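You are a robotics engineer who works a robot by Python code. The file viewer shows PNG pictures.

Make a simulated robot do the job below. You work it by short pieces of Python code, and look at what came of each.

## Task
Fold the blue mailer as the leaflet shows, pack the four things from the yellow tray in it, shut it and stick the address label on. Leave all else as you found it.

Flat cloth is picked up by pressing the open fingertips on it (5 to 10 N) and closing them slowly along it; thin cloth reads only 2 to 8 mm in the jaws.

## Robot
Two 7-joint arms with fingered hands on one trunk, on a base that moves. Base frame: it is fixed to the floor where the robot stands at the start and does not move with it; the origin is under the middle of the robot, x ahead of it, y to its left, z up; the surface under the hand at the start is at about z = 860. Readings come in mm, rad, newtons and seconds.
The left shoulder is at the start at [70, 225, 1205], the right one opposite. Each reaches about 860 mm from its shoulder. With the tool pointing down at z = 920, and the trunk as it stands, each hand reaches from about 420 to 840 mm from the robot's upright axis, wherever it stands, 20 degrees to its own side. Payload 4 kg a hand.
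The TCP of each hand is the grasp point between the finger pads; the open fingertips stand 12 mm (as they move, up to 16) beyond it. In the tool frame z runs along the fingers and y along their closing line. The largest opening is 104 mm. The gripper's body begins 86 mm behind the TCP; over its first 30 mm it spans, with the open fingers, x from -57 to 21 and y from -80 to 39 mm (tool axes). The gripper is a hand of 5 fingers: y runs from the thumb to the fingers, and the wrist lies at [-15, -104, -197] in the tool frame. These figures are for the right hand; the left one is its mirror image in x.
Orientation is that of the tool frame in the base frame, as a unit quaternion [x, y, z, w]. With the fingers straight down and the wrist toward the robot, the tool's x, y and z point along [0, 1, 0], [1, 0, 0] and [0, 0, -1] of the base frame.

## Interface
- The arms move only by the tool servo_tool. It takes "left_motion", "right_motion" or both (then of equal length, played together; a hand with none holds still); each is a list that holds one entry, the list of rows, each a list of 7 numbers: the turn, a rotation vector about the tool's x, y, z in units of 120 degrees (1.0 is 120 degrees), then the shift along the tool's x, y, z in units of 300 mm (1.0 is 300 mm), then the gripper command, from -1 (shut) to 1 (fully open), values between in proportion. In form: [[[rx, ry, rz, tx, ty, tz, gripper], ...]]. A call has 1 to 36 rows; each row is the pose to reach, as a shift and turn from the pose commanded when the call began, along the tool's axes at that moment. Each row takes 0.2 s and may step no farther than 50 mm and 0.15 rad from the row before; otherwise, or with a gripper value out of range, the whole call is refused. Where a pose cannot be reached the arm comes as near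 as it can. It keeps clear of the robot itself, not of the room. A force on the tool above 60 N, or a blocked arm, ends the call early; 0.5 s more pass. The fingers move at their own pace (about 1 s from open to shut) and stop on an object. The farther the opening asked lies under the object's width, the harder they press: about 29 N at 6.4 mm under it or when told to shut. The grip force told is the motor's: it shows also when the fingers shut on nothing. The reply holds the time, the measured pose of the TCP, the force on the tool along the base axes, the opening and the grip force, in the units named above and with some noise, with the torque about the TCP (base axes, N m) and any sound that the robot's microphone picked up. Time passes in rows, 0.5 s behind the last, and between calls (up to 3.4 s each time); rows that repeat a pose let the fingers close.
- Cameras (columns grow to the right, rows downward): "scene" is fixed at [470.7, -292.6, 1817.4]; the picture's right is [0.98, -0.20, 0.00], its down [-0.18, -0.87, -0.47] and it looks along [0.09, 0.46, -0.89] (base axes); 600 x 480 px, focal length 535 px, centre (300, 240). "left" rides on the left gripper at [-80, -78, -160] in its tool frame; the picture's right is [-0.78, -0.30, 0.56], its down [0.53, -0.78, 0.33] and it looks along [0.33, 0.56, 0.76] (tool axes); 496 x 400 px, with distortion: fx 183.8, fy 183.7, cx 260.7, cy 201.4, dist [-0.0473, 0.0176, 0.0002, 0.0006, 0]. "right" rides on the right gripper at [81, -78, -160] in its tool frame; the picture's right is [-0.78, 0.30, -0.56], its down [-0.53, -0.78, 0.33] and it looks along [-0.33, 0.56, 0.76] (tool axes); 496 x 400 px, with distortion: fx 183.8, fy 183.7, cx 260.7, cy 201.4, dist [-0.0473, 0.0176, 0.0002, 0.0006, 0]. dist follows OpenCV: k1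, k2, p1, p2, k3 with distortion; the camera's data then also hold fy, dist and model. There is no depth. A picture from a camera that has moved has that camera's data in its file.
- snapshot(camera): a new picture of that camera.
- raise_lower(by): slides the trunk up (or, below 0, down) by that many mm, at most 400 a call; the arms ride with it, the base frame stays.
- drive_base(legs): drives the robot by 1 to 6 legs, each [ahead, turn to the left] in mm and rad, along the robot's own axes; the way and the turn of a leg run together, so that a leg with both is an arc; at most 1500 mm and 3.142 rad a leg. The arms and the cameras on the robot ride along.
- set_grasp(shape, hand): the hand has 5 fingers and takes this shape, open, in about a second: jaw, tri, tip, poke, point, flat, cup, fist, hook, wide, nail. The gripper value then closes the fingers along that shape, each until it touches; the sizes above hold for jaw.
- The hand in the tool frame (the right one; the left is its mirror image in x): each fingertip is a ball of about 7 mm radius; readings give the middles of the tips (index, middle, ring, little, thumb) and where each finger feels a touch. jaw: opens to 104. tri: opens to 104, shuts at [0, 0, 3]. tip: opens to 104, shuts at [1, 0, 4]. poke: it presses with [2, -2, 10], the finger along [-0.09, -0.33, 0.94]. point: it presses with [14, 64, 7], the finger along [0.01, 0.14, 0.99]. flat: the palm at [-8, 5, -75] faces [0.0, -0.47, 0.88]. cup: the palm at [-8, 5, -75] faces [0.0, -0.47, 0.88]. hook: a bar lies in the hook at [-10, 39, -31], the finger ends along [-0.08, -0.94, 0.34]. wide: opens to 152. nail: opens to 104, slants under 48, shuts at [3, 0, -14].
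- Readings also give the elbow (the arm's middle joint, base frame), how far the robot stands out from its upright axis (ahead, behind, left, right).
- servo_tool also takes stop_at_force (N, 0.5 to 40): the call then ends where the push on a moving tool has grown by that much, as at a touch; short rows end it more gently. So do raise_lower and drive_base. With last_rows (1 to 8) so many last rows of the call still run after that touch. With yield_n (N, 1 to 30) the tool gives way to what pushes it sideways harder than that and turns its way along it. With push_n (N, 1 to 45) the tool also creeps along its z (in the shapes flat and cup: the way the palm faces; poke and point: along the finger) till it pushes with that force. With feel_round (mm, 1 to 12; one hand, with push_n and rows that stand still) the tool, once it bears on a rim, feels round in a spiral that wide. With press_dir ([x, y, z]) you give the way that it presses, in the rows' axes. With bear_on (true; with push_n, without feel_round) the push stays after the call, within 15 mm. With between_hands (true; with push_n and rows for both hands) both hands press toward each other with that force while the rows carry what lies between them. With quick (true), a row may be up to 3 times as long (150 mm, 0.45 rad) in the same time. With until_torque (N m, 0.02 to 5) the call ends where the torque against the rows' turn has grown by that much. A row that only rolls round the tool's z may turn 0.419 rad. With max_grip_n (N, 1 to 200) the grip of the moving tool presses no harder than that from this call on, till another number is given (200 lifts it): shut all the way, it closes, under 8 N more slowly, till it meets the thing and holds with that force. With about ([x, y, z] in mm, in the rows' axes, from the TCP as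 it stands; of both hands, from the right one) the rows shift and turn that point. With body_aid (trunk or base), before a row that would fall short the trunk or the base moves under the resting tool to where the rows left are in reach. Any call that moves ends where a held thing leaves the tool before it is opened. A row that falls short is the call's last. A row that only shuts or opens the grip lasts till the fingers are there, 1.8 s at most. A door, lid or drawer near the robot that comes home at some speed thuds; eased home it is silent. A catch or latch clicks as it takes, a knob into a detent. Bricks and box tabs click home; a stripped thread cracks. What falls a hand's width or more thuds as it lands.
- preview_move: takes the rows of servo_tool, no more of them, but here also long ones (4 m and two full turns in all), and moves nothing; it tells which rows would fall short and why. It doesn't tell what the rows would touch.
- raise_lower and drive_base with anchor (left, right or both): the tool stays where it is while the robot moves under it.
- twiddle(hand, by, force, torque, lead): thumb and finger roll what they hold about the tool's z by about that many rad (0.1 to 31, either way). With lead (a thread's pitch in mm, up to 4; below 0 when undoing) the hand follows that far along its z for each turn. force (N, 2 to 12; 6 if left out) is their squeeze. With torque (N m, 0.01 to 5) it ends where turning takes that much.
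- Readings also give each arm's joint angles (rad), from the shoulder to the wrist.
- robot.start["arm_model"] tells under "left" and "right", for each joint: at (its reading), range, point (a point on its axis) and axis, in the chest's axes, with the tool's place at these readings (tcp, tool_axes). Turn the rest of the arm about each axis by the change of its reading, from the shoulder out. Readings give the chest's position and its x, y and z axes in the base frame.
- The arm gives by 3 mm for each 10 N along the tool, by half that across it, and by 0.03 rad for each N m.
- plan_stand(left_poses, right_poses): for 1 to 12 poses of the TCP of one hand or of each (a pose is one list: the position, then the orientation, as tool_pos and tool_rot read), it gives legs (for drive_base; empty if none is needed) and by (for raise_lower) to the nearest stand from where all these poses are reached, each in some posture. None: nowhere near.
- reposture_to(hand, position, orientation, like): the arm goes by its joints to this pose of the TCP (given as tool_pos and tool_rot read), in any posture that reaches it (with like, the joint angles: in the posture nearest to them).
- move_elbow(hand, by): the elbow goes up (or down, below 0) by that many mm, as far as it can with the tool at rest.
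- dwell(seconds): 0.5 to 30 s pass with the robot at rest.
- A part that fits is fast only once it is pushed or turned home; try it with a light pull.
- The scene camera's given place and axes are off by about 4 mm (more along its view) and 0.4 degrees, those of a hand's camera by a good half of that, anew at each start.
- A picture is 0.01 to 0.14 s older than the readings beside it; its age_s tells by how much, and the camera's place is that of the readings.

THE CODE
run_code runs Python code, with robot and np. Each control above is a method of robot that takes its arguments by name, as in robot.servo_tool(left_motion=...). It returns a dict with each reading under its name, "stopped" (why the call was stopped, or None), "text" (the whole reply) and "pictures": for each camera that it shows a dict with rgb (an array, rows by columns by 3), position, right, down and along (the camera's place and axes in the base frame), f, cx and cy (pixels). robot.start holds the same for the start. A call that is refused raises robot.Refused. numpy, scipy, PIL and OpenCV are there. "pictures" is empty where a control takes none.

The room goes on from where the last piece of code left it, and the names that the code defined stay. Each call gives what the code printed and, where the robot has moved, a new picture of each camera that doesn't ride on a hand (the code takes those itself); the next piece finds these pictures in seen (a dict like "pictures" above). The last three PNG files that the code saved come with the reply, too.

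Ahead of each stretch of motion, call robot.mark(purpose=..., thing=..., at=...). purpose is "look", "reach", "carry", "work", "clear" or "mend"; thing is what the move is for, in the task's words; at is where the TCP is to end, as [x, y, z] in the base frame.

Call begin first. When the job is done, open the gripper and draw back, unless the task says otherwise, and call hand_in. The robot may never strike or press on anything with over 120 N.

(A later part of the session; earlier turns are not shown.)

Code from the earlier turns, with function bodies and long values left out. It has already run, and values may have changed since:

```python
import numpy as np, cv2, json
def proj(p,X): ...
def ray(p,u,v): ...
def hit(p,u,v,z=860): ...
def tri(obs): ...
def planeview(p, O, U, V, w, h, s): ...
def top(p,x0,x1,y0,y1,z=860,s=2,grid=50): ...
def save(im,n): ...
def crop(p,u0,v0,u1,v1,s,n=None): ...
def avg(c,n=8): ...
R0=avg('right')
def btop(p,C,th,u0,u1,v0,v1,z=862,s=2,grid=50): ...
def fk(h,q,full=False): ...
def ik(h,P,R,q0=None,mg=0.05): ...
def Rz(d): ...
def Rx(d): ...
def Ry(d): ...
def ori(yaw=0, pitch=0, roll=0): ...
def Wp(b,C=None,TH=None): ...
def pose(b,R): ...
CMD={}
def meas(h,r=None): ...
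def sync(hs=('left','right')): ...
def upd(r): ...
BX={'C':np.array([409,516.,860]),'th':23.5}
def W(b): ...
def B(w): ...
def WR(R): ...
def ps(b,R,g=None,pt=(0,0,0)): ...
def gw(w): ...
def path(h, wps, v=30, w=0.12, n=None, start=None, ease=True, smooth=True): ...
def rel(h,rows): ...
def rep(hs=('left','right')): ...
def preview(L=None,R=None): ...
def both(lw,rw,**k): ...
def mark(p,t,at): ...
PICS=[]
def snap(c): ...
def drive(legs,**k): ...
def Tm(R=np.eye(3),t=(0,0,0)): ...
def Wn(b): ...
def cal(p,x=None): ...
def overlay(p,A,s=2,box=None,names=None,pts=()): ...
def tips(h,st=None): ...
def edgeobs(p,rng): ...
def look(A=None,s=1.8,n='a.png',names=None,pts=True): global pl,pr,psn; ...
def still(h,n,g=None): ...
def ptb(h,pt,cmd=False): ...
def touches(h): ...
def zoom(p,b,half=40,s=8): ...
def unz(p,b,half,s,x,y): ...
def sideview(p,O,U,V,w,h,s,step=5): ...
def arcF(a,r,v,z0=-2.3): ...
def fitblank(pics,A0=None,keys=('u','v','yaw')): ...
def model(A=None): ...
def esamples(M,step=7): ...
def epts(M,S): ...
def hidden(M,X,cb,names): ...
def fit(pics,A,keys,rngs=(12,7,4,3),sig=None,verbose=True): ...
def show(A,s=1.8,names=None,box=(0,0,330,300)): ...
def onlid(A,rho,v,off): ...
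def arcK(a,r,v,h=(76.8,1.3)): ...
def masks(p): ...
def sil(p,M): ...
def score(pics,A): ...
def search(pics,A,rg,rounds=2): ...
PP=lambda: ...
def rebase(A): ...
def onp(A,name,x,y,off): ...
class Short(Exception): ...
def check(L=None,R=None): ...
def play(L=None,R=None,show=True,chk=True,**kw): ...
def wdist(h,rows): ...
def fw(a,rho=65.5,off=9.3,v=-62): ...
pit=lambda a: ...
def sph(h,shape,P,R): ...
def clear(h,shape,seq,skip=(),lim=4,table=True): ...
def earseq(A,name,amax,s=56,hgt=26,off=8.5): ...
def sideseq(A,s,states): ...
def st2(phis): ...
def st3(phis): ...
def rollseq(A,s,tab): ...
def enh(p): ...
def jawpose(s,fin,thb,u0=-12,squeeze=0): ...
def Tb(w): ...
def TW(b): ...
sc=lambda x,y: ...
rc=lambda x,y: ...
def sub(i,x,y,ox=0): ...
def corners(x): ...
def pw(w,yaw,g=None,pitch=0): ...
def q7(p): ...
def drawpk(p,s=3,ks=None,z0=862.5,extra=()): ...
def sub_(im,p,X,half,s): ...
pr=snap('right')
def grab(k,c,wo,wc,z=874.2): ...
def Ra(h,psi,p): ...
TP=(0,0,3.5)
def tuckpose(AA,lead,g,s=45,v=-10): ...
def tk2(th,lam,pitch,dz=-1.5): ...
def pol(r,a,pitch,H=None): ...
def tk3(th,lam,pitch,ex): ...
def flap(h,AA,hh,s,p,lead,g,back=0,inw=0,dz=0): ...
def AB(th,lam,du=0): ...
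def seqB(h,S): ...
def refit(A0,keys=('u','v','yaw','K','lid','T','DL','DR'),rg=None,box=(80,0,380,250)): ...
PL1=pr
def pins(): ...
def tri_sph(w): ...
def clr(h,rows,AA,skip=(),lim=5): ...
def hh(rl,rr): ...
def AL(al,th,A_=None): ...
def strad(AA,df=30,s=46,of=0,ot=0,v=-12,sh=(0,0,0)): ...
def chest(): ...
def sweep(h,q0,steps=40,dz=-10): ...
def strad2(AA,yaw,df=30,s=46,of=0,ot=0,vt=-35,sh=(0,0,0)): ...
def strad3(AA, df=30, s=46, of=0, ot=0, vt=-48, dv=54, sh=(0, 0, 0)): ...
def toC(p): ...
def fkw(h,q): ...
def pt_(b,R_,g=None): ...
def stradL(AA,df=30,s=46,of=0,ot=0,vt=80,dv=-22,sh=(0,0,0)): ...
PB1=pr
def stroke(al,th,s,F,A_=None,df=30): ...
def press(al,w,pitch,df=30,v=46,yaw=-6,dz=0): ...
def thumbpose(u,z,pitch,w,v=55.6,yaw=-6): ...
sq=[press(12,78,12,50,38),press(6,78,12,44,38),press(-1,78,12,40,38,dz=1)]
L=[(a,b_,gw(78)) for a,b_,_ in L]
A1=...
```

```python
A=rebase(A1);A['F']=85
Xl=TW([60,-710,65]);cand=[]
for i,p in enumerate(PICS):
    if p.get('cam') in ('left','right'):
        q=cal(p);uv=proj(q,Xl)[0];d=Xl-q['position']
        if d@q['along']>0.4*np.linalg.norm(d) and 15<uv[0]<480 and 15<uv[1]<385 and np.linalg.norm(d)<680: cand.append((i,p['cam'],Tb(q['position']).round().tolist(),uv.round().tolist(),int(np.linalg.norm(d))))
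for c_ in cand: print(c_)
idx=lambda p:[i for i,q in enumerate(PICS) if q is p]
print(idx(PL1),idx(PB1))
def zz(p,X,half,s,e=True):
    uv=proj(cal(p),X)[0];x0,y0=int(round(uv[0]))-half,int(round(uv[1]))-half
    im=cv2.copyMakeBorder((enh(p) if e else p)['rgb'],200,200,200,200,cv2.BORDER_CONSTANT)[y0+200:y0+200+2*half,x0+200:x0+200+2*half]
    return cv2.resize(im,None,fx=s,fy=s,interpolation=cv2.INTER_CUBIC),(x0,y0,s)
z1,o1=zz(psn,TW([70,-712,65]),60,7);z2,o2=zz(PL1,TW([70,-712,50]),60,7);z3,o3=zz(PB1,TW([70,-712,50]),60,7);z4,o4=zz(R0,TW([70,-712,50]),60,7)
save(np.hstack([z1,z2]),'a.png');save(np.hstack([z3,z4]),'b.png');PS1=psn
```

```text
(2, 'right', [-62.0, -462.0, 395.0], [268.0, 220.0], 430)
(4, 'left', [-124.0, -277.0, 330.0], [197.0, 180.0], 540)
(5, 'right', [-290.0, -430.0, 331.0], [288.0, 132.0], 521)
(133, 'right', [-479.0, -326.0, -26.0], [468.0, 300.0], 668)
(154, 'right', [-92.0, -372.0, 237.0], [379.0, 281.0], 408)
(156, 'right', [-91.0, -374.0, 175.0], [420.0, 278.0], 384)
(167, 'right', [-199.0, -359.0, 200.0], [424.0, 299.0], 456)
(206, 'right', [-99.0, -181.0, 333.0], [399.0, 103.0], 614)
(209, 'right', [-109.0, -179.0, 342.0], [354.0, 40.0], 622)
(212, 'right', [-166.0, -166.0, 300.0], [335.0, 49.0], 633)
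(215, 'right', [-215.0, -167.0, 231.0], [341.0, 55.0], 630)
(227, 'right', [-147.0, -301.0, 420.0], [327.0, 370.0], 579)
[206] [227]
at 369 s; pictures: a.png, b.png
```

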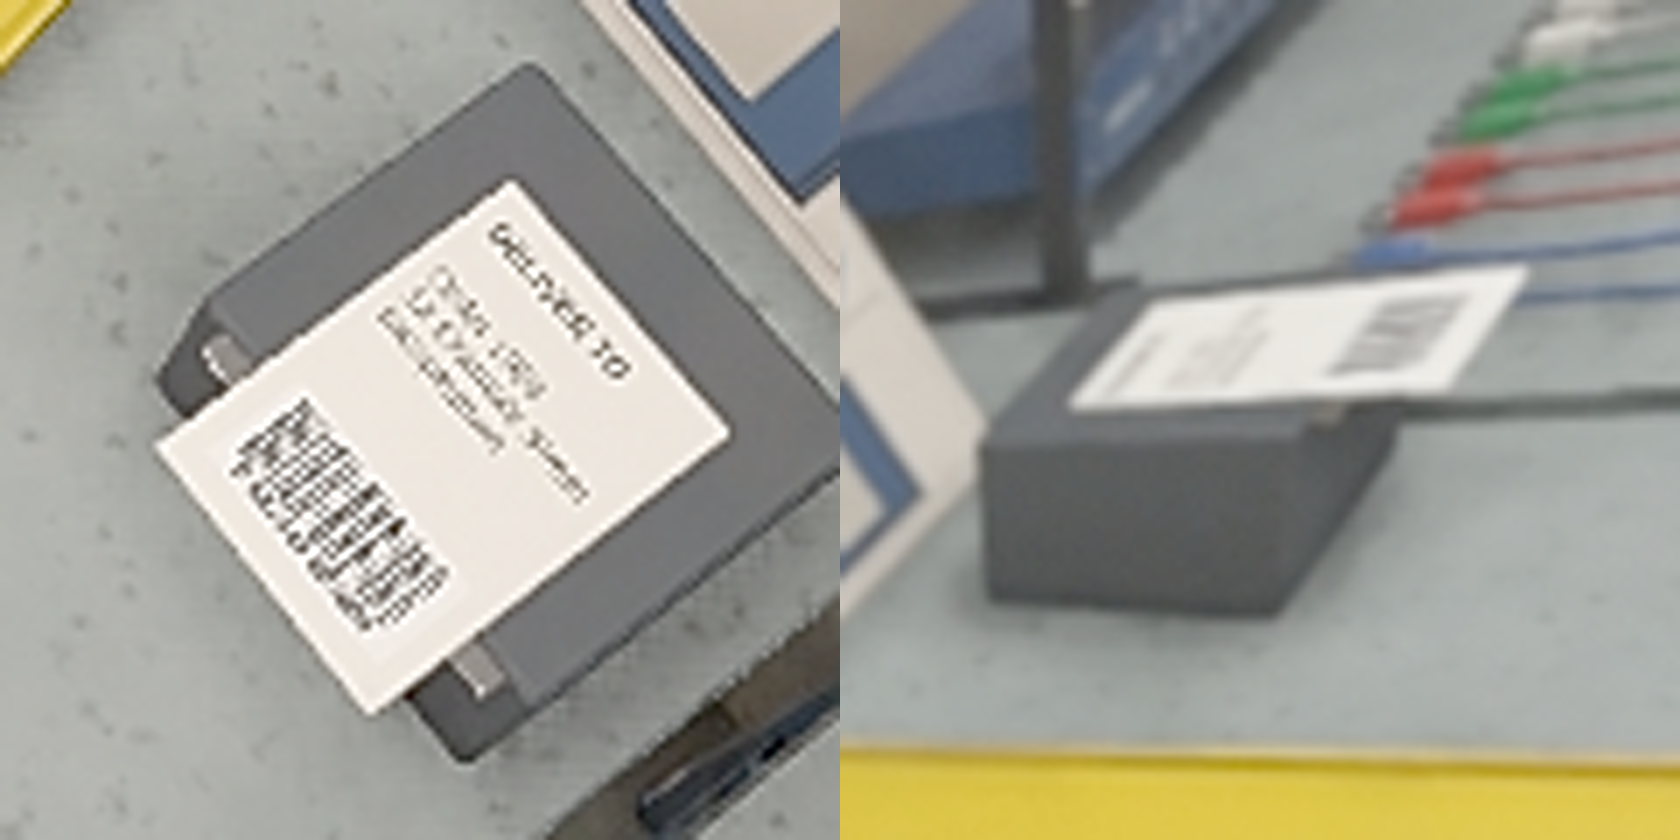

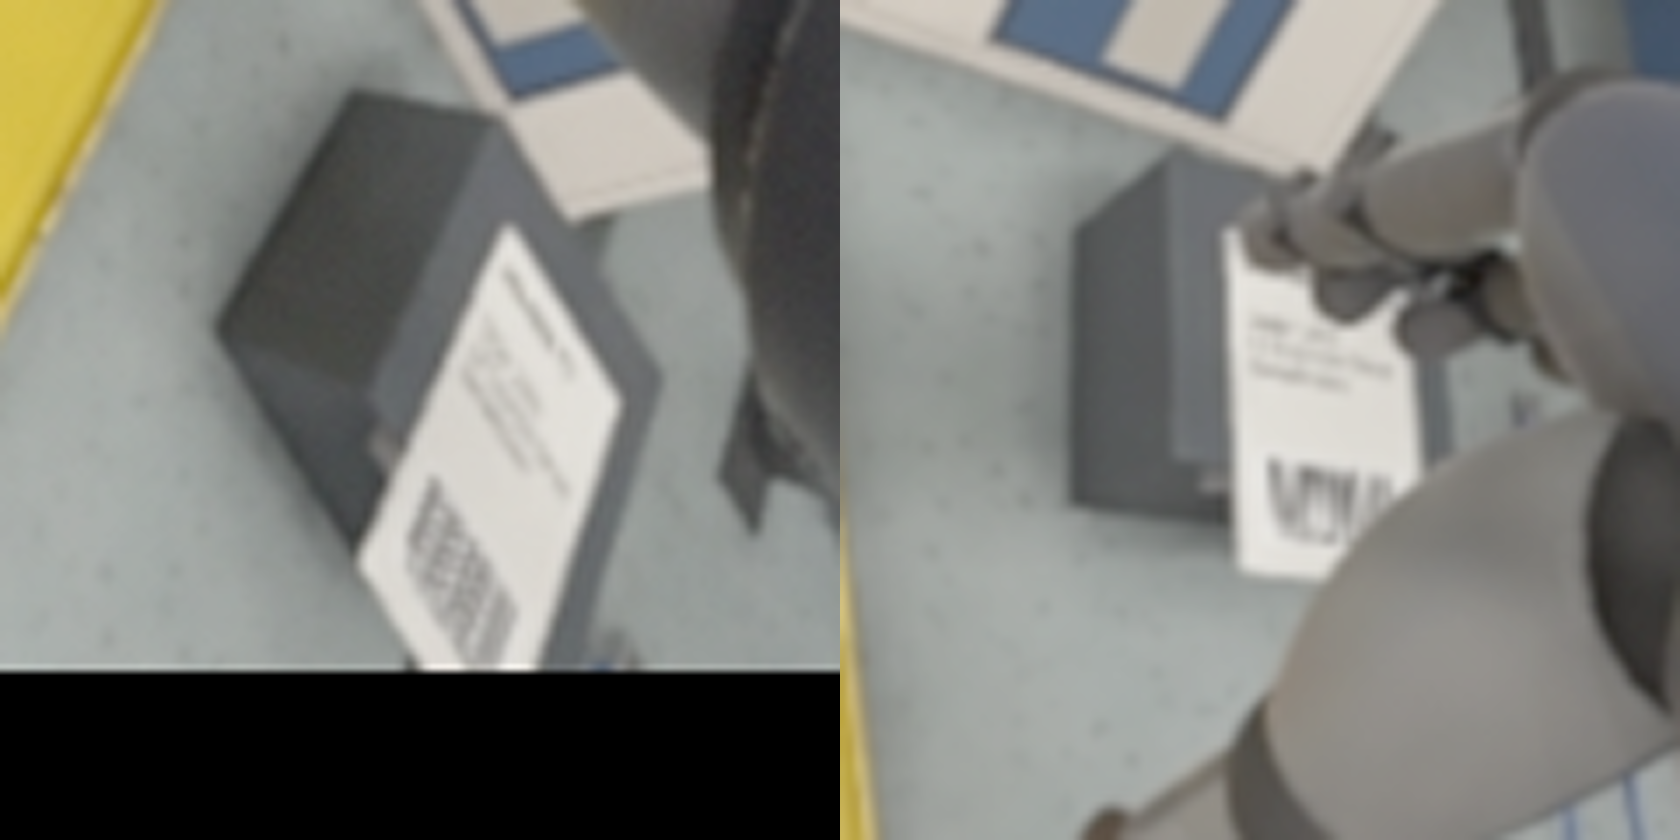

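```python
def ob(p,o,x,y,ox=0): return (cal(p),o[0]+(x-ox+0.5)/o[2]-0.5,o[1]+(y+0.5)/o[2]-0.5)
S=lambda x,y:ob(PS1,o1,x,y);U=lambda x,y:ob(PL1,o2,x,y,840);V=lambda x,y:ob(PB1,o3,x,y);Q=lambda x,y:ob(R0,o4,x,y,840)
pts={'lab far-left':[S(512,178),U(1066,408),V(510,223),Q(1223,229)],
'lab far-right':[S(733,432),U(1152,298),V(623,402)],
'lab near-right':[S(370,716),U(1532,264)],
'lab near-left':[S(155,444),U(1452,390),V(356,566),Q(1239,572)],
'disp top far-left':[S(532,62),U(980,443),V(498,120),Q(1168,153)],
'disp top near-left':[S(207,300),U(1304,436),V(370,392),Q(1175,459)],
'disp bottom near-left':[S(157,383),U(1279,614),V(217,328),Q(1070,503)],
'disp bottom far-left':[U(985,601),V(355,90),Q(1075,233)],
'bar left':[S(212,345),U(1322,418),V(378,440),Q(1205,484)]}
LB={}
for k,o in pts.items():
    X,e=tri(o);LB[k]=Tb(X);print(k,Tb(X).round(1),np.abs(e).max())
print(Tb(hit(*S(465,763),860)),Tb(hit(*S(520,703),860+LB['disp top near-left'][2])))
```

```text
lab far-left [ 125.2 -680.4   76.9] 0.9
lab far-right [ 125.1 -757.1   79.4] 0.9
lab near-right [   9.9 -757.2   77.9] 0.3
lab near-left [  10.1 -680.9   76.8] 0.7
disp top far-left [ 149.6 -660.9   74.2] 0.4
disp top near-left [  43.8 -660.8   74.5] 1.1
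disp bottom near-left [  44.5 -660.9    6.3] 1.0
disp bottom far-left [ 151.1 -661.7    4.7] 0.5
bar left [  38.3 -670.4   75.2] 0.8
[  45.06 -777.79    0.  ] [  40.61 -774.77   74.48]
at 369 s; pictures: none, as the robot has not moved
```

```python
print(B(tips('left')).round(1),B(tips('right')).round(1))
lb=([-82.5,45,57],ori(-6,32));rb=([76.8+1.25+11.5-2,22,62],ori(84,10,7))
def held(C,th):
    Rb=Rz(th);w=78
    Rl=Rb@lb[1];Pl=C+Rb@lb[0]-Rl@[0,-w/2-7,2.5]
    return (Pl,Rl,gw(78)),(C+Rb@rb[0],Rb@rb[1],gw(70))
h0=held(BX['C'],BX['th'])
L=path('left',[thumbpose(-115,69,21,78,v=54),thumbpose(-95,58,31,78,v=47),h0[0]],v=8,w=0.08);R=path('right',[h0[1]],n=len(L))
clr('left',L[1:],AL(0,88),lim=3)
C1=TW([0,-110,0]);th1=23.3+15
ts=np.linspace(0,1,9)[1:];hs=[held(BX['C']+(C1-BX['C'])*t,BX['th']+(th1-BX['th'])*t) for t in ts]
L2=path('left',[x[0] for x in hs],start=L[-1],v=20,w=0.07);R2=path('right',[x[1] for x in hs],start=R[-1],n=len(L2));print(len(L2),wdist('left',L2)[[0,-1]],wdist('right',R2)[[0,-1]])
print(check(L+L2,R+R2))
# label pick and lay poses
pk=(TW([19,-719,77.5])-Rz(23.3)@ori(-15,65)@TP,Rz(23.3)@ori(-15,65),gw(30));print(wdist('right',[pk]))
q,e=ik('right',*toC(pk),q0=[0.5,0.8,-0.5,1.0,1.3,0,0]);print(q.round(2),e,Tb(fkw('right',q)[2][3]).round())
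Rl=Rz(th1)@ori(-15,62);ly=(C1+Rz(th1)@[-48,-21,100]-Rl@TP,Rl,-1);q2,e=ik('right',*toC(ly),q0=q);print(q2.round(2),e,Tb(fkw('right',q2)[2][3]).round(),wdist('right',[ly]))
```

```text
[[ -30.6   38.7   85.1]
 [ -27.2   56.8   84.8]
 [ -90.5   79.   131.3]
 [ -92.3   90.5  137.5]
 [-120.    56.6   65.3]] [[ 93.   65.6  68.9]
 [111.8  63.8  66.4]
 [128.1   3.7 114.3]
 [140.   -0.8 118.5]
 [ 93.5 -18.4  53.2]]
clr left {('tT', 'F'): (-7.4, 6), ('tN', 'F'): (-2.6, 6), ('tT', 'T'): (0.6, 6)}
15 [344. 407.] [480. 610.]
True
[581.]
[ 0.04  1.21 -0.44  1.    1.19  0.76  0.23] 0.0016126048536158396 [-436. -542.  225.]
[-0.06  0.55 -0.75  2.21  1.88  0.9  -1.7 ] 0.010665740733654925 [-460. -397.   60.] [322.]
at 369 s; pictures: scene
```

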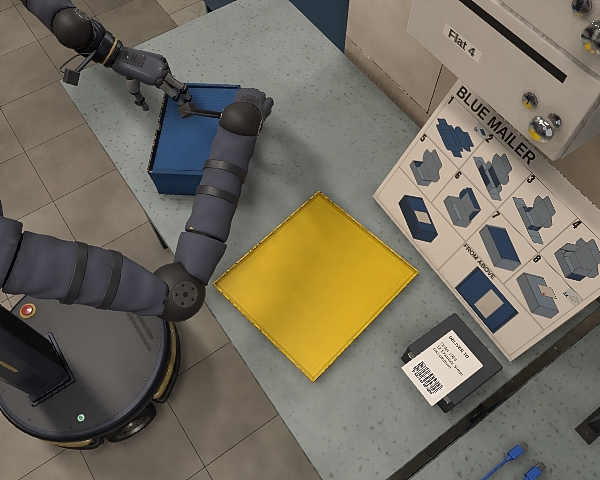

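```python
mark('reach','shut mailer, to turn it toward me',h0[0][0])
L=[(a,b_,gw(78)) for a,b_,_ in L]
r=play(L,R,stop_at_force=12);touches('left');touches('right')
look();A1=refit(dict(AL(1,88),tilt=0,F=88),keys=('u','v','yaw','K','lid','F'),rg=dict(u=(6,1),lid=(8,1),yaw=(3,1),v=(4,1)),box=(100,0,330,250))
save(np.hstack([cv2.resize(enh(p)['rgb'],None,fx=1.8,fy=1.8,interpolation=cv2.INTER_CUBIC) for p in (pl,pr)]),'c.png')
```

```text
t 370.9 ['left_touch: [-, -, -, -, [0.8, -43.6, 6.4]]', 'right_touch: [[14.8, 40.9, 4.6], -, -, -, [8.0, -48.3, -17.9]]', "left joints allow a turn about the tool's z of: [5.236, -1.745]", "right joints allow a turn about the tool's z of: [1.745, -2.443]"]
L box[-43.57  41.74  80.2 ] err[ 1.45  0.68 -3.3 ] rot[ 0.04  0.   -0.09] F[-2.47 -0.04  1.1 ] w77.7 gf0.0 {'left_touch': [None, None, None, None, [0.8, -43.6, 6.4]]}
R box[88.36 21.65 63.8 ] err[ 0.81 -0.35  1.8 ] rot[-0.2  -0.2   0.04] F[ 1.99 -0.09 -0.6 ] w70.8 gf0.1 {'right_touch': [[14.8, 40.9, 4.6], None, None, None, [8.0, -48.3, -17.9]]}
 touch left 4 [0.8, -43.6, 6.4] [-76.91  45.98  51.69]
 touch right 0 [14.8, 40.9, 4.6] [77.51 63.78 68.27]
 touch right 4 [8.0, -48.3, -17.9] [ 77.2  -28.3   73.68]
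search {'u': 0.5, 'lid': 91.0, 'yaw': 0.0, 'v': 0.0}
{'u': (-1.6, 0.3), 'v': (2.0, 0.2), 'yaw': (-0.6, 0.1), 'K': (89.7, 0.3), 'lid': (91.3, 0.3), 'F': (90.4, 0.4)} n 550 med 0.69
at 371 s; pictures: scene, a.png, b.png, c.png
```

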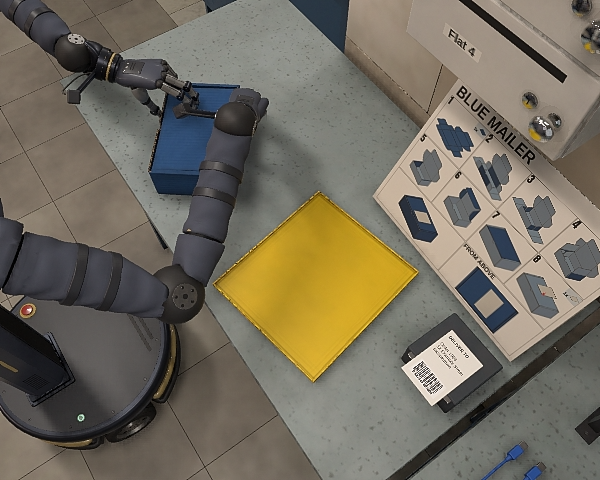

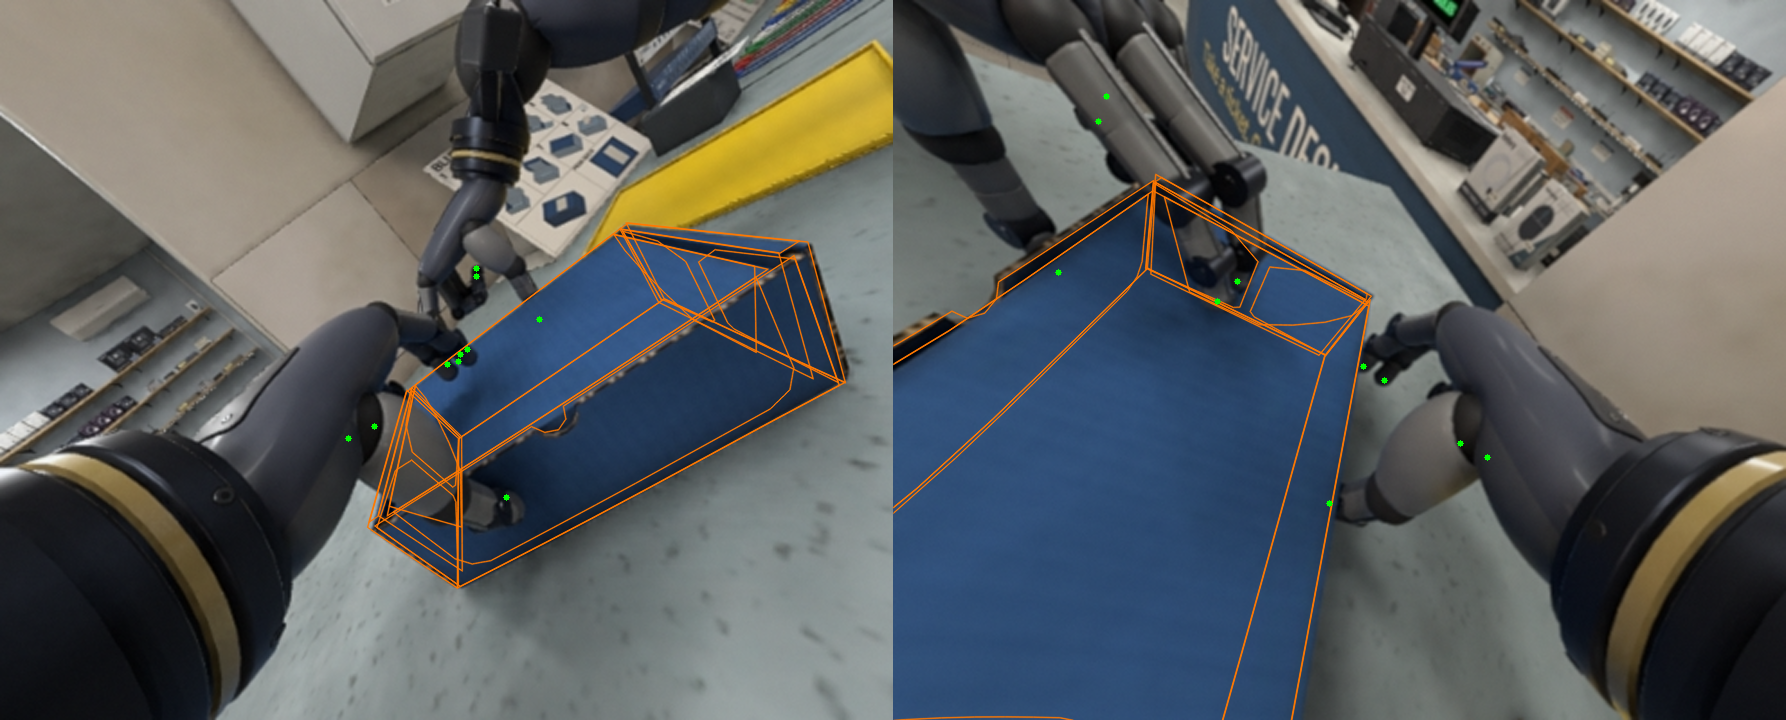

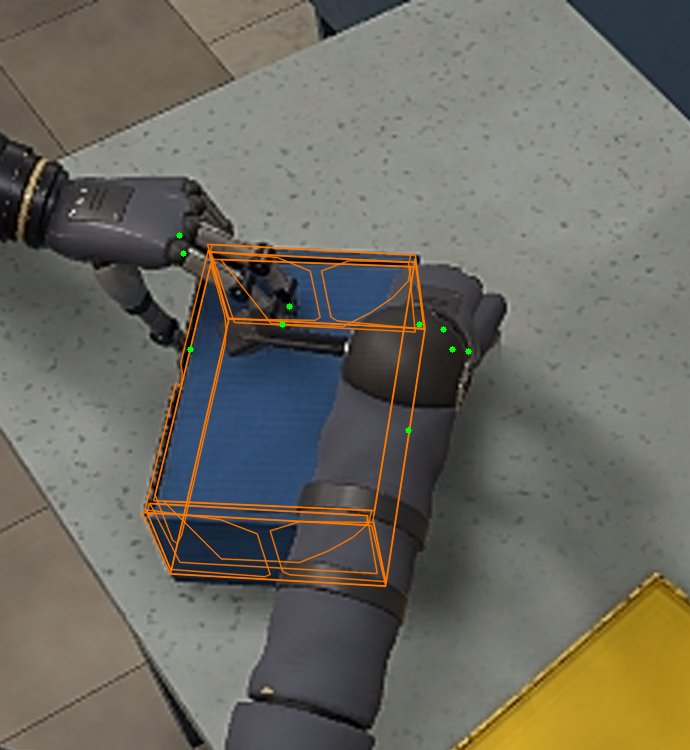

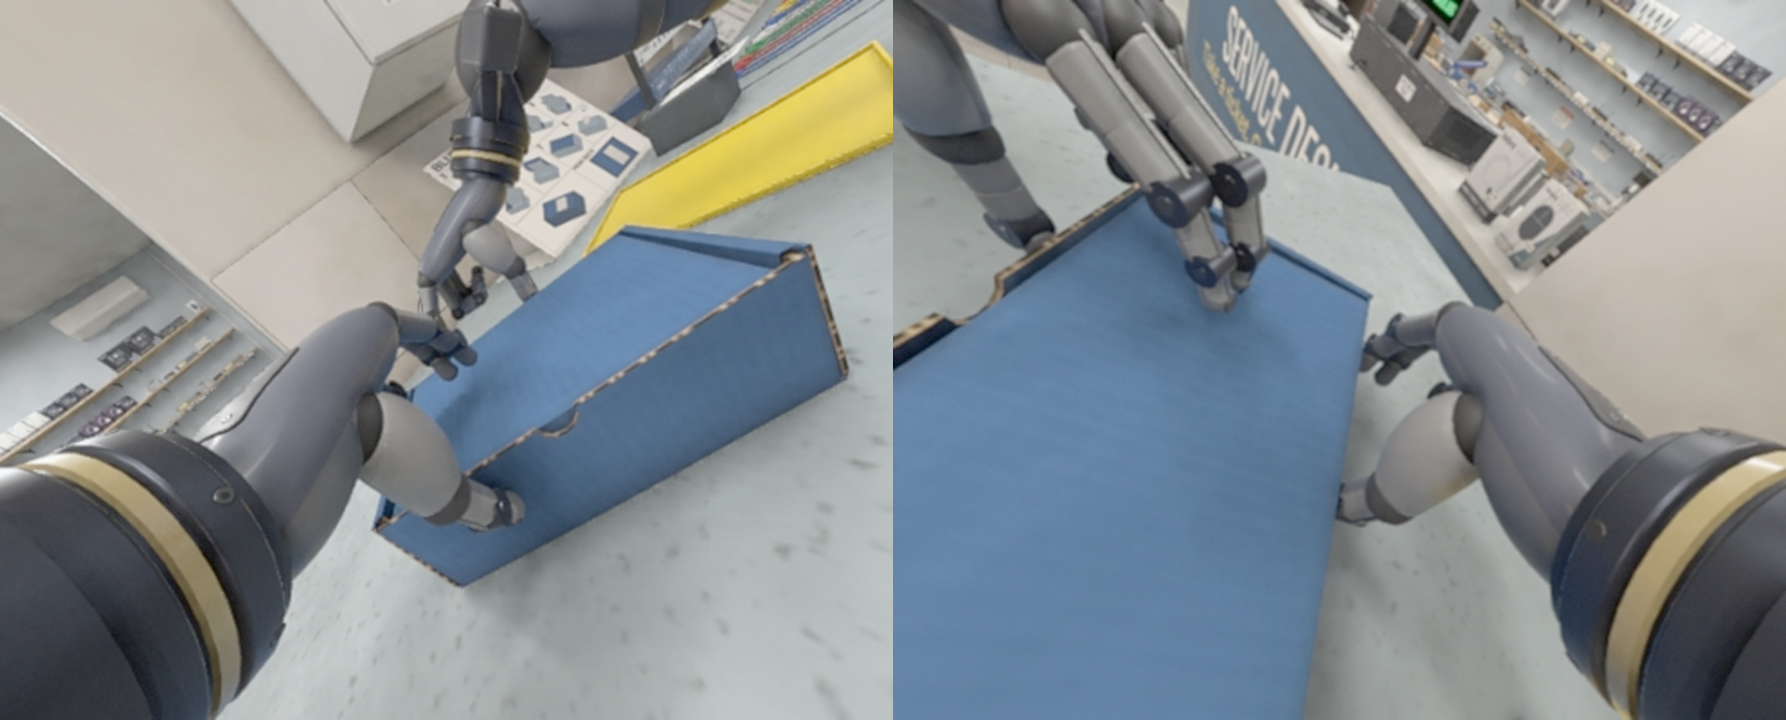

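```python
lb=([-80.5,45,58],ori(-6,32))
C1=TW([-15,-115,0]);th1=23.3+12
hs=[held(BX['C']+(C1-BX['C'])*t,BX['th']+(th1-BX['th'])*t) for t in np.linspace(0,1,9)]
L2=path('left',[x[0] for x in hs],v=20,w=0.07);R2=path('right',[x[1] for x in hs],n=len(L2),v=20,w=0.07)
# keep both hands on one common clock
N=15;vel=np.minimum(1,np.minimum(np.arange(N)+1,N-np.arange(N))/2.5);tt=np.r_[0,np.cumsum(vel)/vel.sum()]
hs=[held(BX['C']+(C1-BX['C'])*t,BX['th']+(th1-BX['th'])*t) for t in tt]
mark('carry','turn the shut mailer toward me',hs[-1][0][0])
r=play([x[0] for x in hs],[x[1] for x in hs])
BX['C']=C1.copy();BX['th']=th1;A=dict(A1,u=0,v=0,yaw=0);rep();touches('left');touches('right');print(r['left_joint angles'],r['right_joint angles'])
look();A1=refit(A,keys=('u','v','yaw','K','lid','F'),rg=dict(u=(6,1),lid=(6,1),yaw=(8,1),v=(10,1)),box=(100,0,330,250))
```

```text
t 374.6 ['left_touch: [-, -, -, -, [-0.6, -42.1, 6.3]]', 'right_touch: [[14.0, 42.1, 3.0], -, -, -, [5.8, -44.0, 3.1]]', "left joints allow a turn about the tool's z of: [4.189, -0.349]", "right joints allow a turn about the tool's z of: [3.84, -0.524]"]
L box[-15.93 -64.63  79.2 ] err[-1.18 -0.16 -5.3 ] rot[ 0.21 -0.15  0.22] F[-4.37 -4.17 -0.4 ] w76.5 gf0.1 {'left_touch': [None, None, None, None, [-0.6, -42.1, 6.3]]}
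R box[85.76 24.79 63.5 ] err[2.34 1.1  1.5 ] rot[-0.22 -0.17  0.05] F[ 4.87  3.47 -1.6 ] w69.6 gf0.1 {'right_touch': [[14.0, 42.1, 3.0], None, None, None, [5.8, -44.0, 3.1]]}
L box[-43.89  41.86  79.2 ] err[-0.87  0.8  -5.3 ] rot[ 0.21 -0.15  0.22] F[-6.   0.7 -0.4] w76.5 gf0.1 {'left_touch': [None, None, None, None, [-0.6, -42.1, 6.3]]}
R box[89.89 20.9  63.5 ] err[ 2.34 -1.1   1.5 ] rot[-0.22 -0.17  0.05] F[ 5.78 -1.52 -1.6 ] w69.6 gf0.1 {'right_touch': [[14.0, 42.1, 3.0], None, None, None, [5.8, -44.0, 3.1]]}
 touch left 4 [-0.6, -42.1, 6.3] [-76.23  44.81  51.67]
 touch right 0 [14.0, 42.1, 3.0] [80.13 63.84 69.68]
 touch right 4 [5.8, -44.0, 3.1] [ 79.26 -21.09  53.35]
[0.908, 0.054, -1.574, 1.944, -0.312, -1.97, 1.513] [1.066, 0.286, -0.792, 0.939, 1.63, -1.543, -1.194]
search {'u': 1.0, 'lid': 91.3, 'yaw': -0.5, 'v': -1.0}
{'u': (0.6, 0.5), 'v': (1.0, 0.2), 'yaw': (-0.9, 0.1), 'K': (89.4, 0.4), 'lid': (90.8, 0.4), 'F': (87.7, 0.5)} n 486 med 0.55
at 375 s; pictures: scene, a.png, b.png
```

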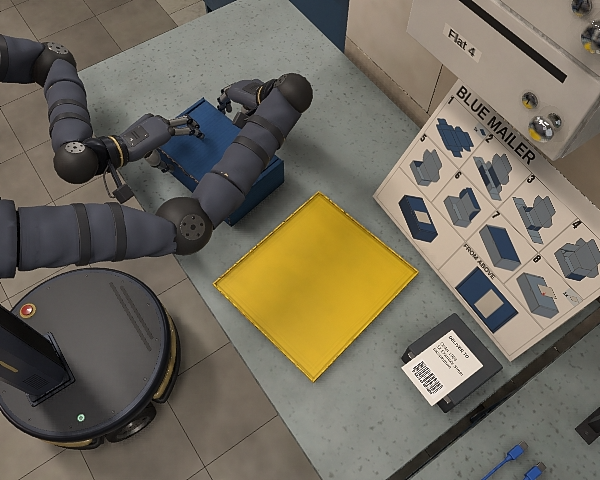

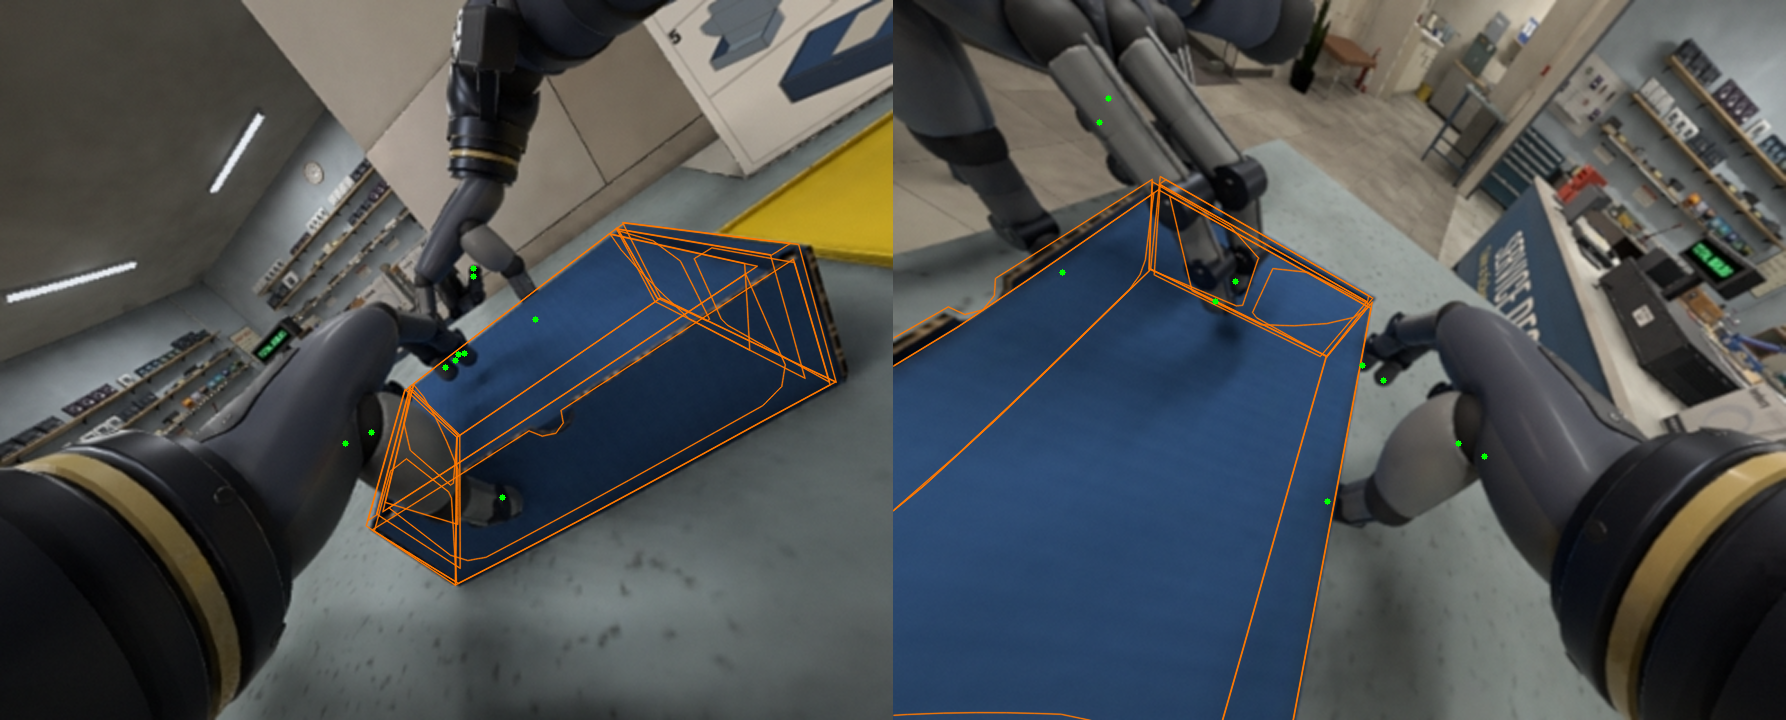

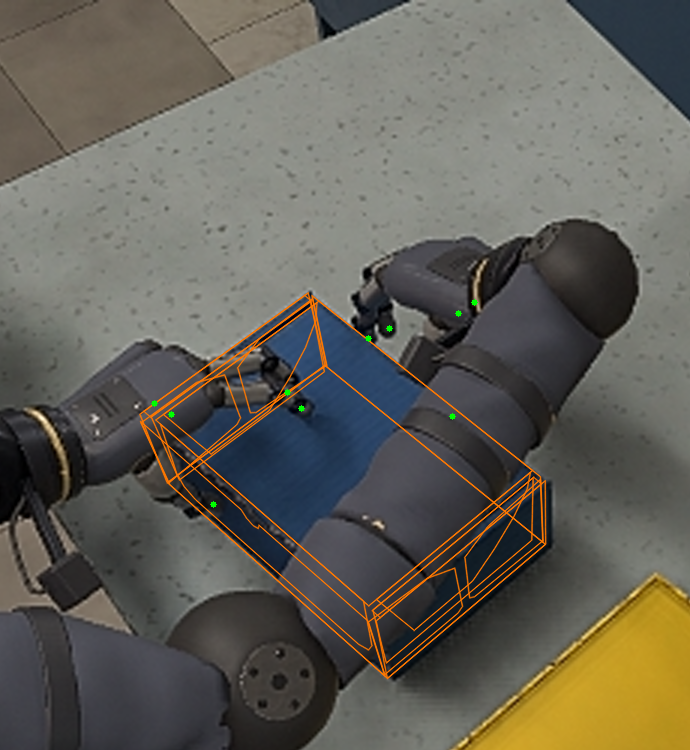

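```python
A=rebase(A1);print(Tb(BX['C']),BX['th'])
Ub=WR(np.eye(3))
def lab(u,v,z,yaw,pitch,g): R_=Rz(23.3)@ori(yaw,pitch);return (TW([u,v,z])-R_@TP,R_,g)
Pl,Rl_=CMD['left'];Pr,Rr_=CMD['right']
pre=lab(22-42*np.cos(np.radians(15)),-719+42*np.sin(np.radians(15)),79,-15,65,gw(26))
wR=[(Pr+Ub@[12,-3,3],Rr_,gw(70)),(Pr+Ub@[18,-40,70],Rz(-6)@Rr_,gw(66)),lab(50,-330,170,55,15,gw(50)),lab(0,-560,160,12,42,gw(36)),lab(-35,-690,105,-12,62,gw(26)),pre]
R=path('right',wR[:1],n=2);R+=path('right',wR[1:],v=38,w=0.13,start=R[-1])
wL=[(Pl+Ub@[-14,0,4],Rl_,gw(78)),(Pl+Ub@[-22,15,50],Rz(-8)@Rl_,gw(74)),ps([0,85,165],ori(-50,12),gw(52)),ps([25,80,160],ori(-80,5),gw(44))]
L=path('left',wL[:1],n=2);L+=path('left',wL[1:],n=len(R)-6,start=L[-1]);L+=[L[-1]]*(len(R)-len(L))
clr('left',L[1:],A);clr('right',R[1:12],A);hh(L,R);print(len(R),wdist('right',R),wdist('left',L)[::3])
ok=check(L,R+[lab(22,-719,77.5,-15,65,gw(26))]);print(ok)
```

```text
[ -14.59 -113.88    0.  ] 34.3863211278238
clr left {}
clr right {}
hand-hand (86, 'mN', 'iD', 0)
24 [593. 598. 596. 591. 583. 562. 542. 524. 509. 497. 487. 477. 469. 465. 463. 464. 467. 472. 478. 489. 503. 520. 539. 555.] [390. 357. 318. 320. 352. 392. 434. 441.]
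True
at 375 s; pictures: scene
```

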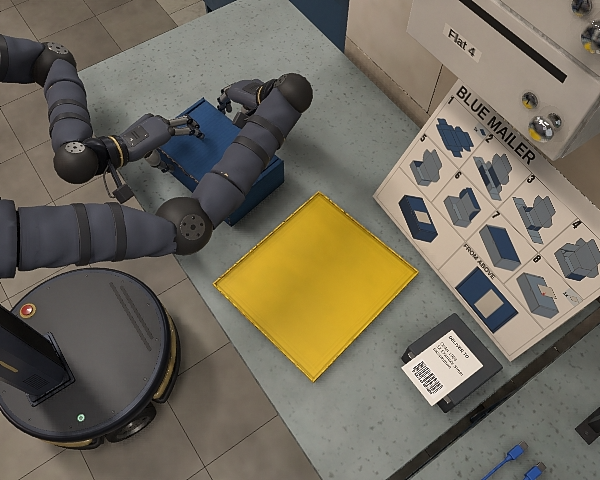

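```python
mark('reach','address label',TW([22,-719,77.5]))
r=play(L,R);print(r['right_joint angles'],Tb(r['right_elbow']),Tb(tips('right')).round(1))
look();A1=refit(A,keys=('u','v','yaw','K','lid','F'),rg=dict(u=(6,1),lid=(6,1),yaw=(4,1),v=(6,1)),box=(100,0,330,250))
LC=np.array([[125.2,-680.6,77.3],[125.2,-757.2,77.3],[10,-757.2,77.3],[10,-680.8,77.3]])
def drawl(p,s,pts):
    im=cv2.resize(enh(p)['rgb'],None,fx=s,fy=s,interpolation=cv2.INTER_CUBIC)
    for X,col in [(x,(255,0,0)) for x in pts]+[(x,(0,255,0)) for x in tips('right')]:
        uv=(proj(cal(p),X)[0]+0.5)*s-0.5
        if np.abs(uv).max()<1e4: cv2.circle(im,tuple(int(round(x)) for x in uv),3,col,-1)
    return im
save(sub_(drawl(pr,5,[TW(x) for x in LC]),pr,TW([40,-719,77]),500,5),'c.png')
```

```text
t 379.9 ["left joints allow a turn about the tool's z of: [2.793, -2.967]", "right joints allow a turn about the tool's z of: [1.396, -2.269]"]
L box[ 25.74  80.19 156.4 ] err[ 0.74  0.19 -3.6 ] rot[-0.19 -0.01 -0.07] F[ 0.03  0.22 -0.6 ] w44.7 gf0.1 {}
R box[-122.03 -580.51   78.8 ] err[-1.01  0.49 -1.68] rot[ 0.04 -0.1  -0.13] F[-0.3   0.09  0.2 ] w26.8 gf0.2 {}
[0.084, 0.508, 0.878, 1.178, 2.077, -0.688, -1.735] [-419.94 -409.54   71.3 ] [[  -8.9 -701.8   96.2]
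 [ -14.  -719.5   95.7]
 [ -81.1 -717.6   96.4]
 [ -90.  -725.8   97.9]
 [ -29.3 -705.1   58. ]]
search {'u': 3.5, 'lid': 90.8, 'yaw': -1.0, 'v': -2.0}
{'u': (1.9, 0.2), 'v': (-0.9, 0.1), 'yaw': (-0.2, 0.1), 'K': (91.4, 0.2), 'lid': (90.4, 0.3), 'F': (90.4, 0.3)} n 764 med 0.57
at 380 s; pictures: scene, a.png, b.png, c.png
```

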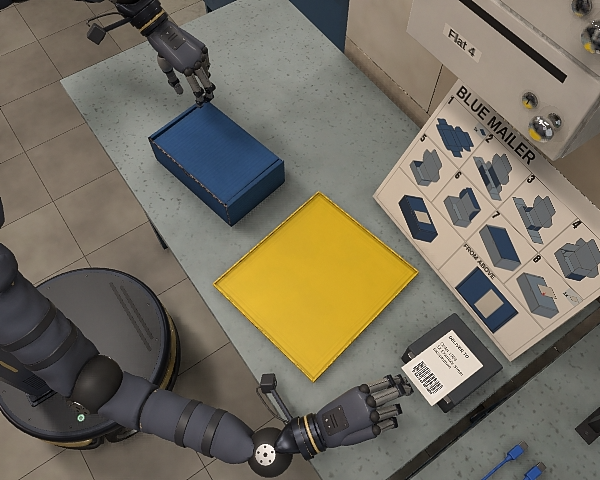

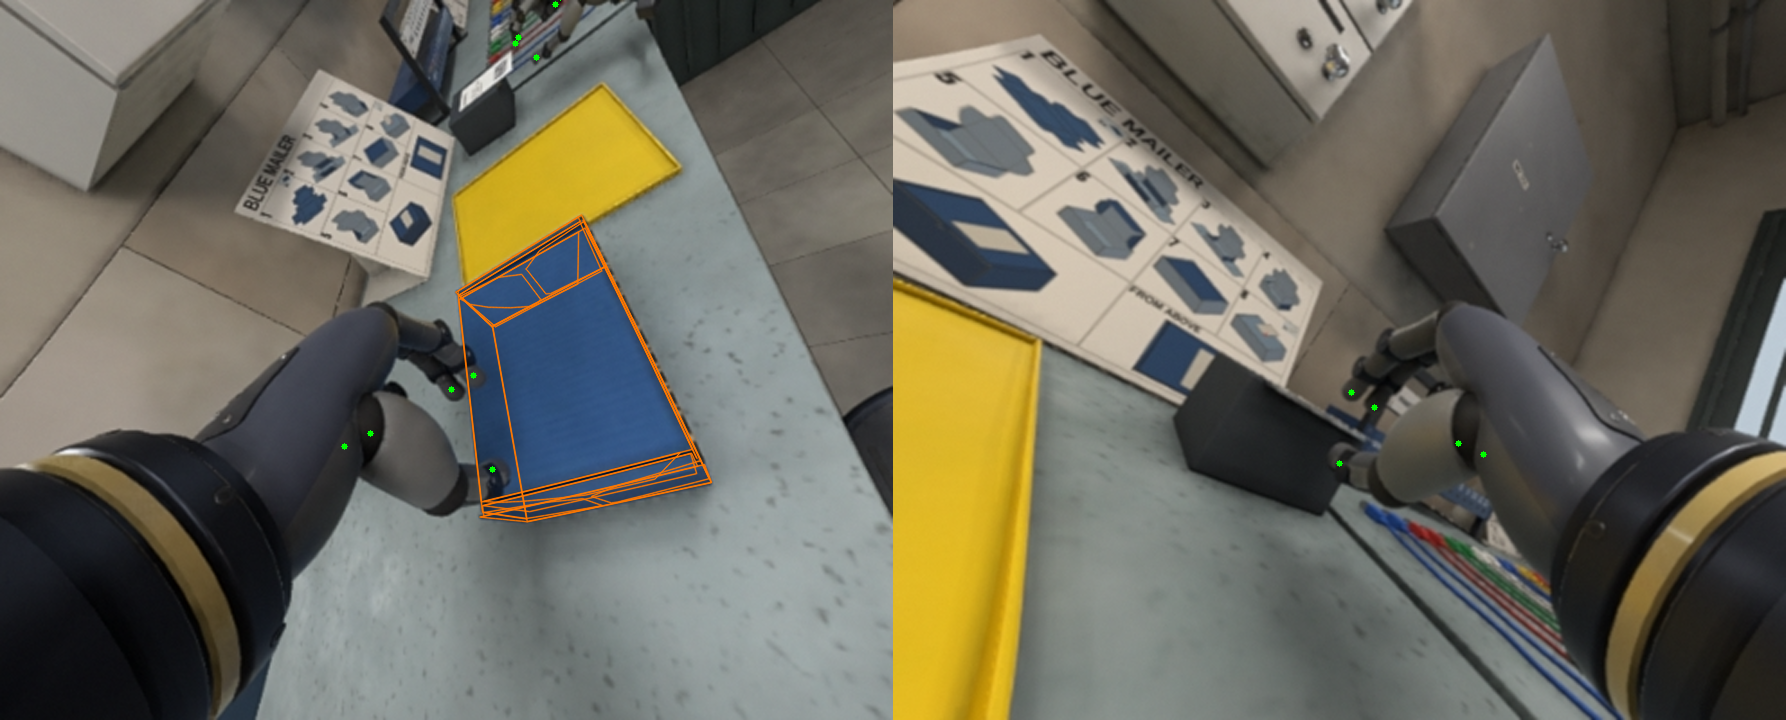

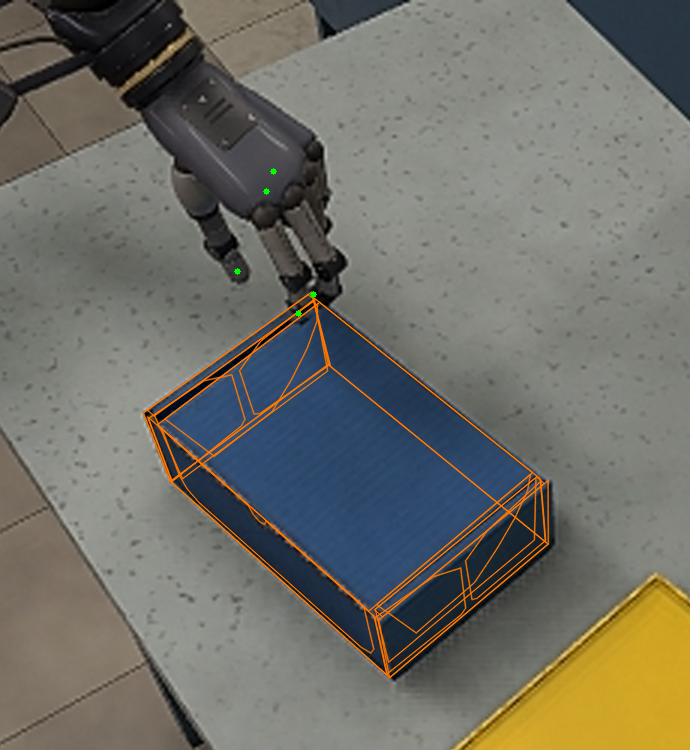

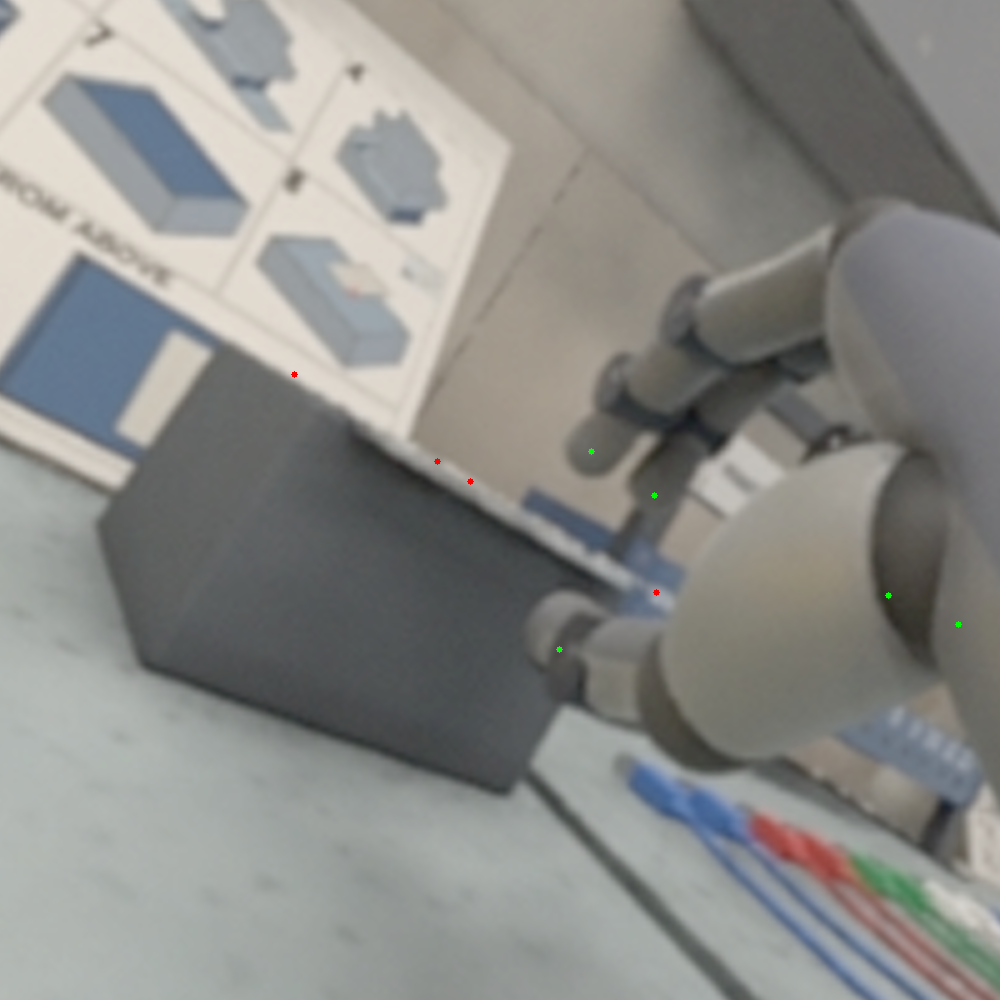

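```python
A=rebase(A1)
p1=lab(23,-719,77,-15,65,gw(22))
R=path('right',[p1],v=11)
r=play(None,R,stop_at_force=3);touches('right');print(Tb(tips('right')).round(1))
assert not r['stopped']
r=play(None,[(p1[0],p1[1],-1)]*3,max_grip_n=9);print(Tb(tips('right')).round(1),r['right_fingertips']);print([Tb(meas('right')[0]+meas('right')[1]@t).round(1) for t in r.get('right_touch',[]) if t])
look();save(sub_(drawl(pr,5,[TW(x) for x in LC]),pr,TW([40,-719,77]),500,5),'c.png');save(zz(psn,TW([60,-712,65]),70,6,False)[0],'b.png')
```

```text
t 382.1 ["right joints allow a turn about the tool's z of: [1.396, -1.92]"]
L box[ 23.66  81.39 156.4 ] err[ 0.85  0.36 -3.6 ] rot[-0.19 -0.01 -0.07] F[-0.   -0.36 -0.6 ] w44.7 gf0.0 {}
R box[ -83.82 -599.62   78.4 ] err[-1.84 -0.6  -0.08] rot[-0.13  0.21  0.26] F[ 0.35 -0.72 -0.8 ] w22.5 gf0.0 {}
[[  31.  -713.2   93.5]
 [  26.8 -730.8   93.4]
 [ -39.3 -729.7   95.2]
 [ -49.1 -738.1   97. ]
 [  12.8 -717.5   60.3]]
t 384.3 ['left_mean force: [0.06, -0.06, 0.0]', 'right_mean force: [-0.1, 0.03, 0.53]', 'right_touch: [[8.8, 0.0, 5.4], [-5.2, 1.7, 9.9], -, -, [-0.2, -4.1, -3.9]]', "right joints allow a turn about the tool's z of: [1.396, -1.92]"]
L box[ 23.41  81.56 156.5 ] err[ 0.6   0.53 -3.5 ] rot[-0.34  0.05 -0.07] F[ 0.82 -0.92 -0.1 ] w44.7 gf0.1 {}
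R box[ -84.06 -598.37   78.4 ] err[-2.08  0.65 -0.08] rot[-0.35  0.21  0.24] F[-0.24  0.89  0.7 ] w0.1 gf9.3 {'right_touch': [[8.8, 0.0, 5.4], [-5.2, 1.7, 9.9], None, None, [-0.2, -4.1, -3.9]]}
[[  24.3 -710.5   81.8]
 [  22.1 -727.3   81.9]
 [ -46.5 -725.5   97.7]
 [ -54.3 -735.   100.7]
 [  17.6 -717.5   70.2]] [[8.9, 4.9, 2.6], [-7.9, 6.0, 4.5], [-23.8, -7.4, -62.8], [-34.9, -6.8, -68.7], [0.3, -7.6, 3.2]]
[array([  24.8, -710.7,   76.2]), array([  25.8, -725.4,   75.8]), array([  12.6, -716.8,   76.3])]
at 384 s; pictures: scene, a.png, c.png, b.png
```

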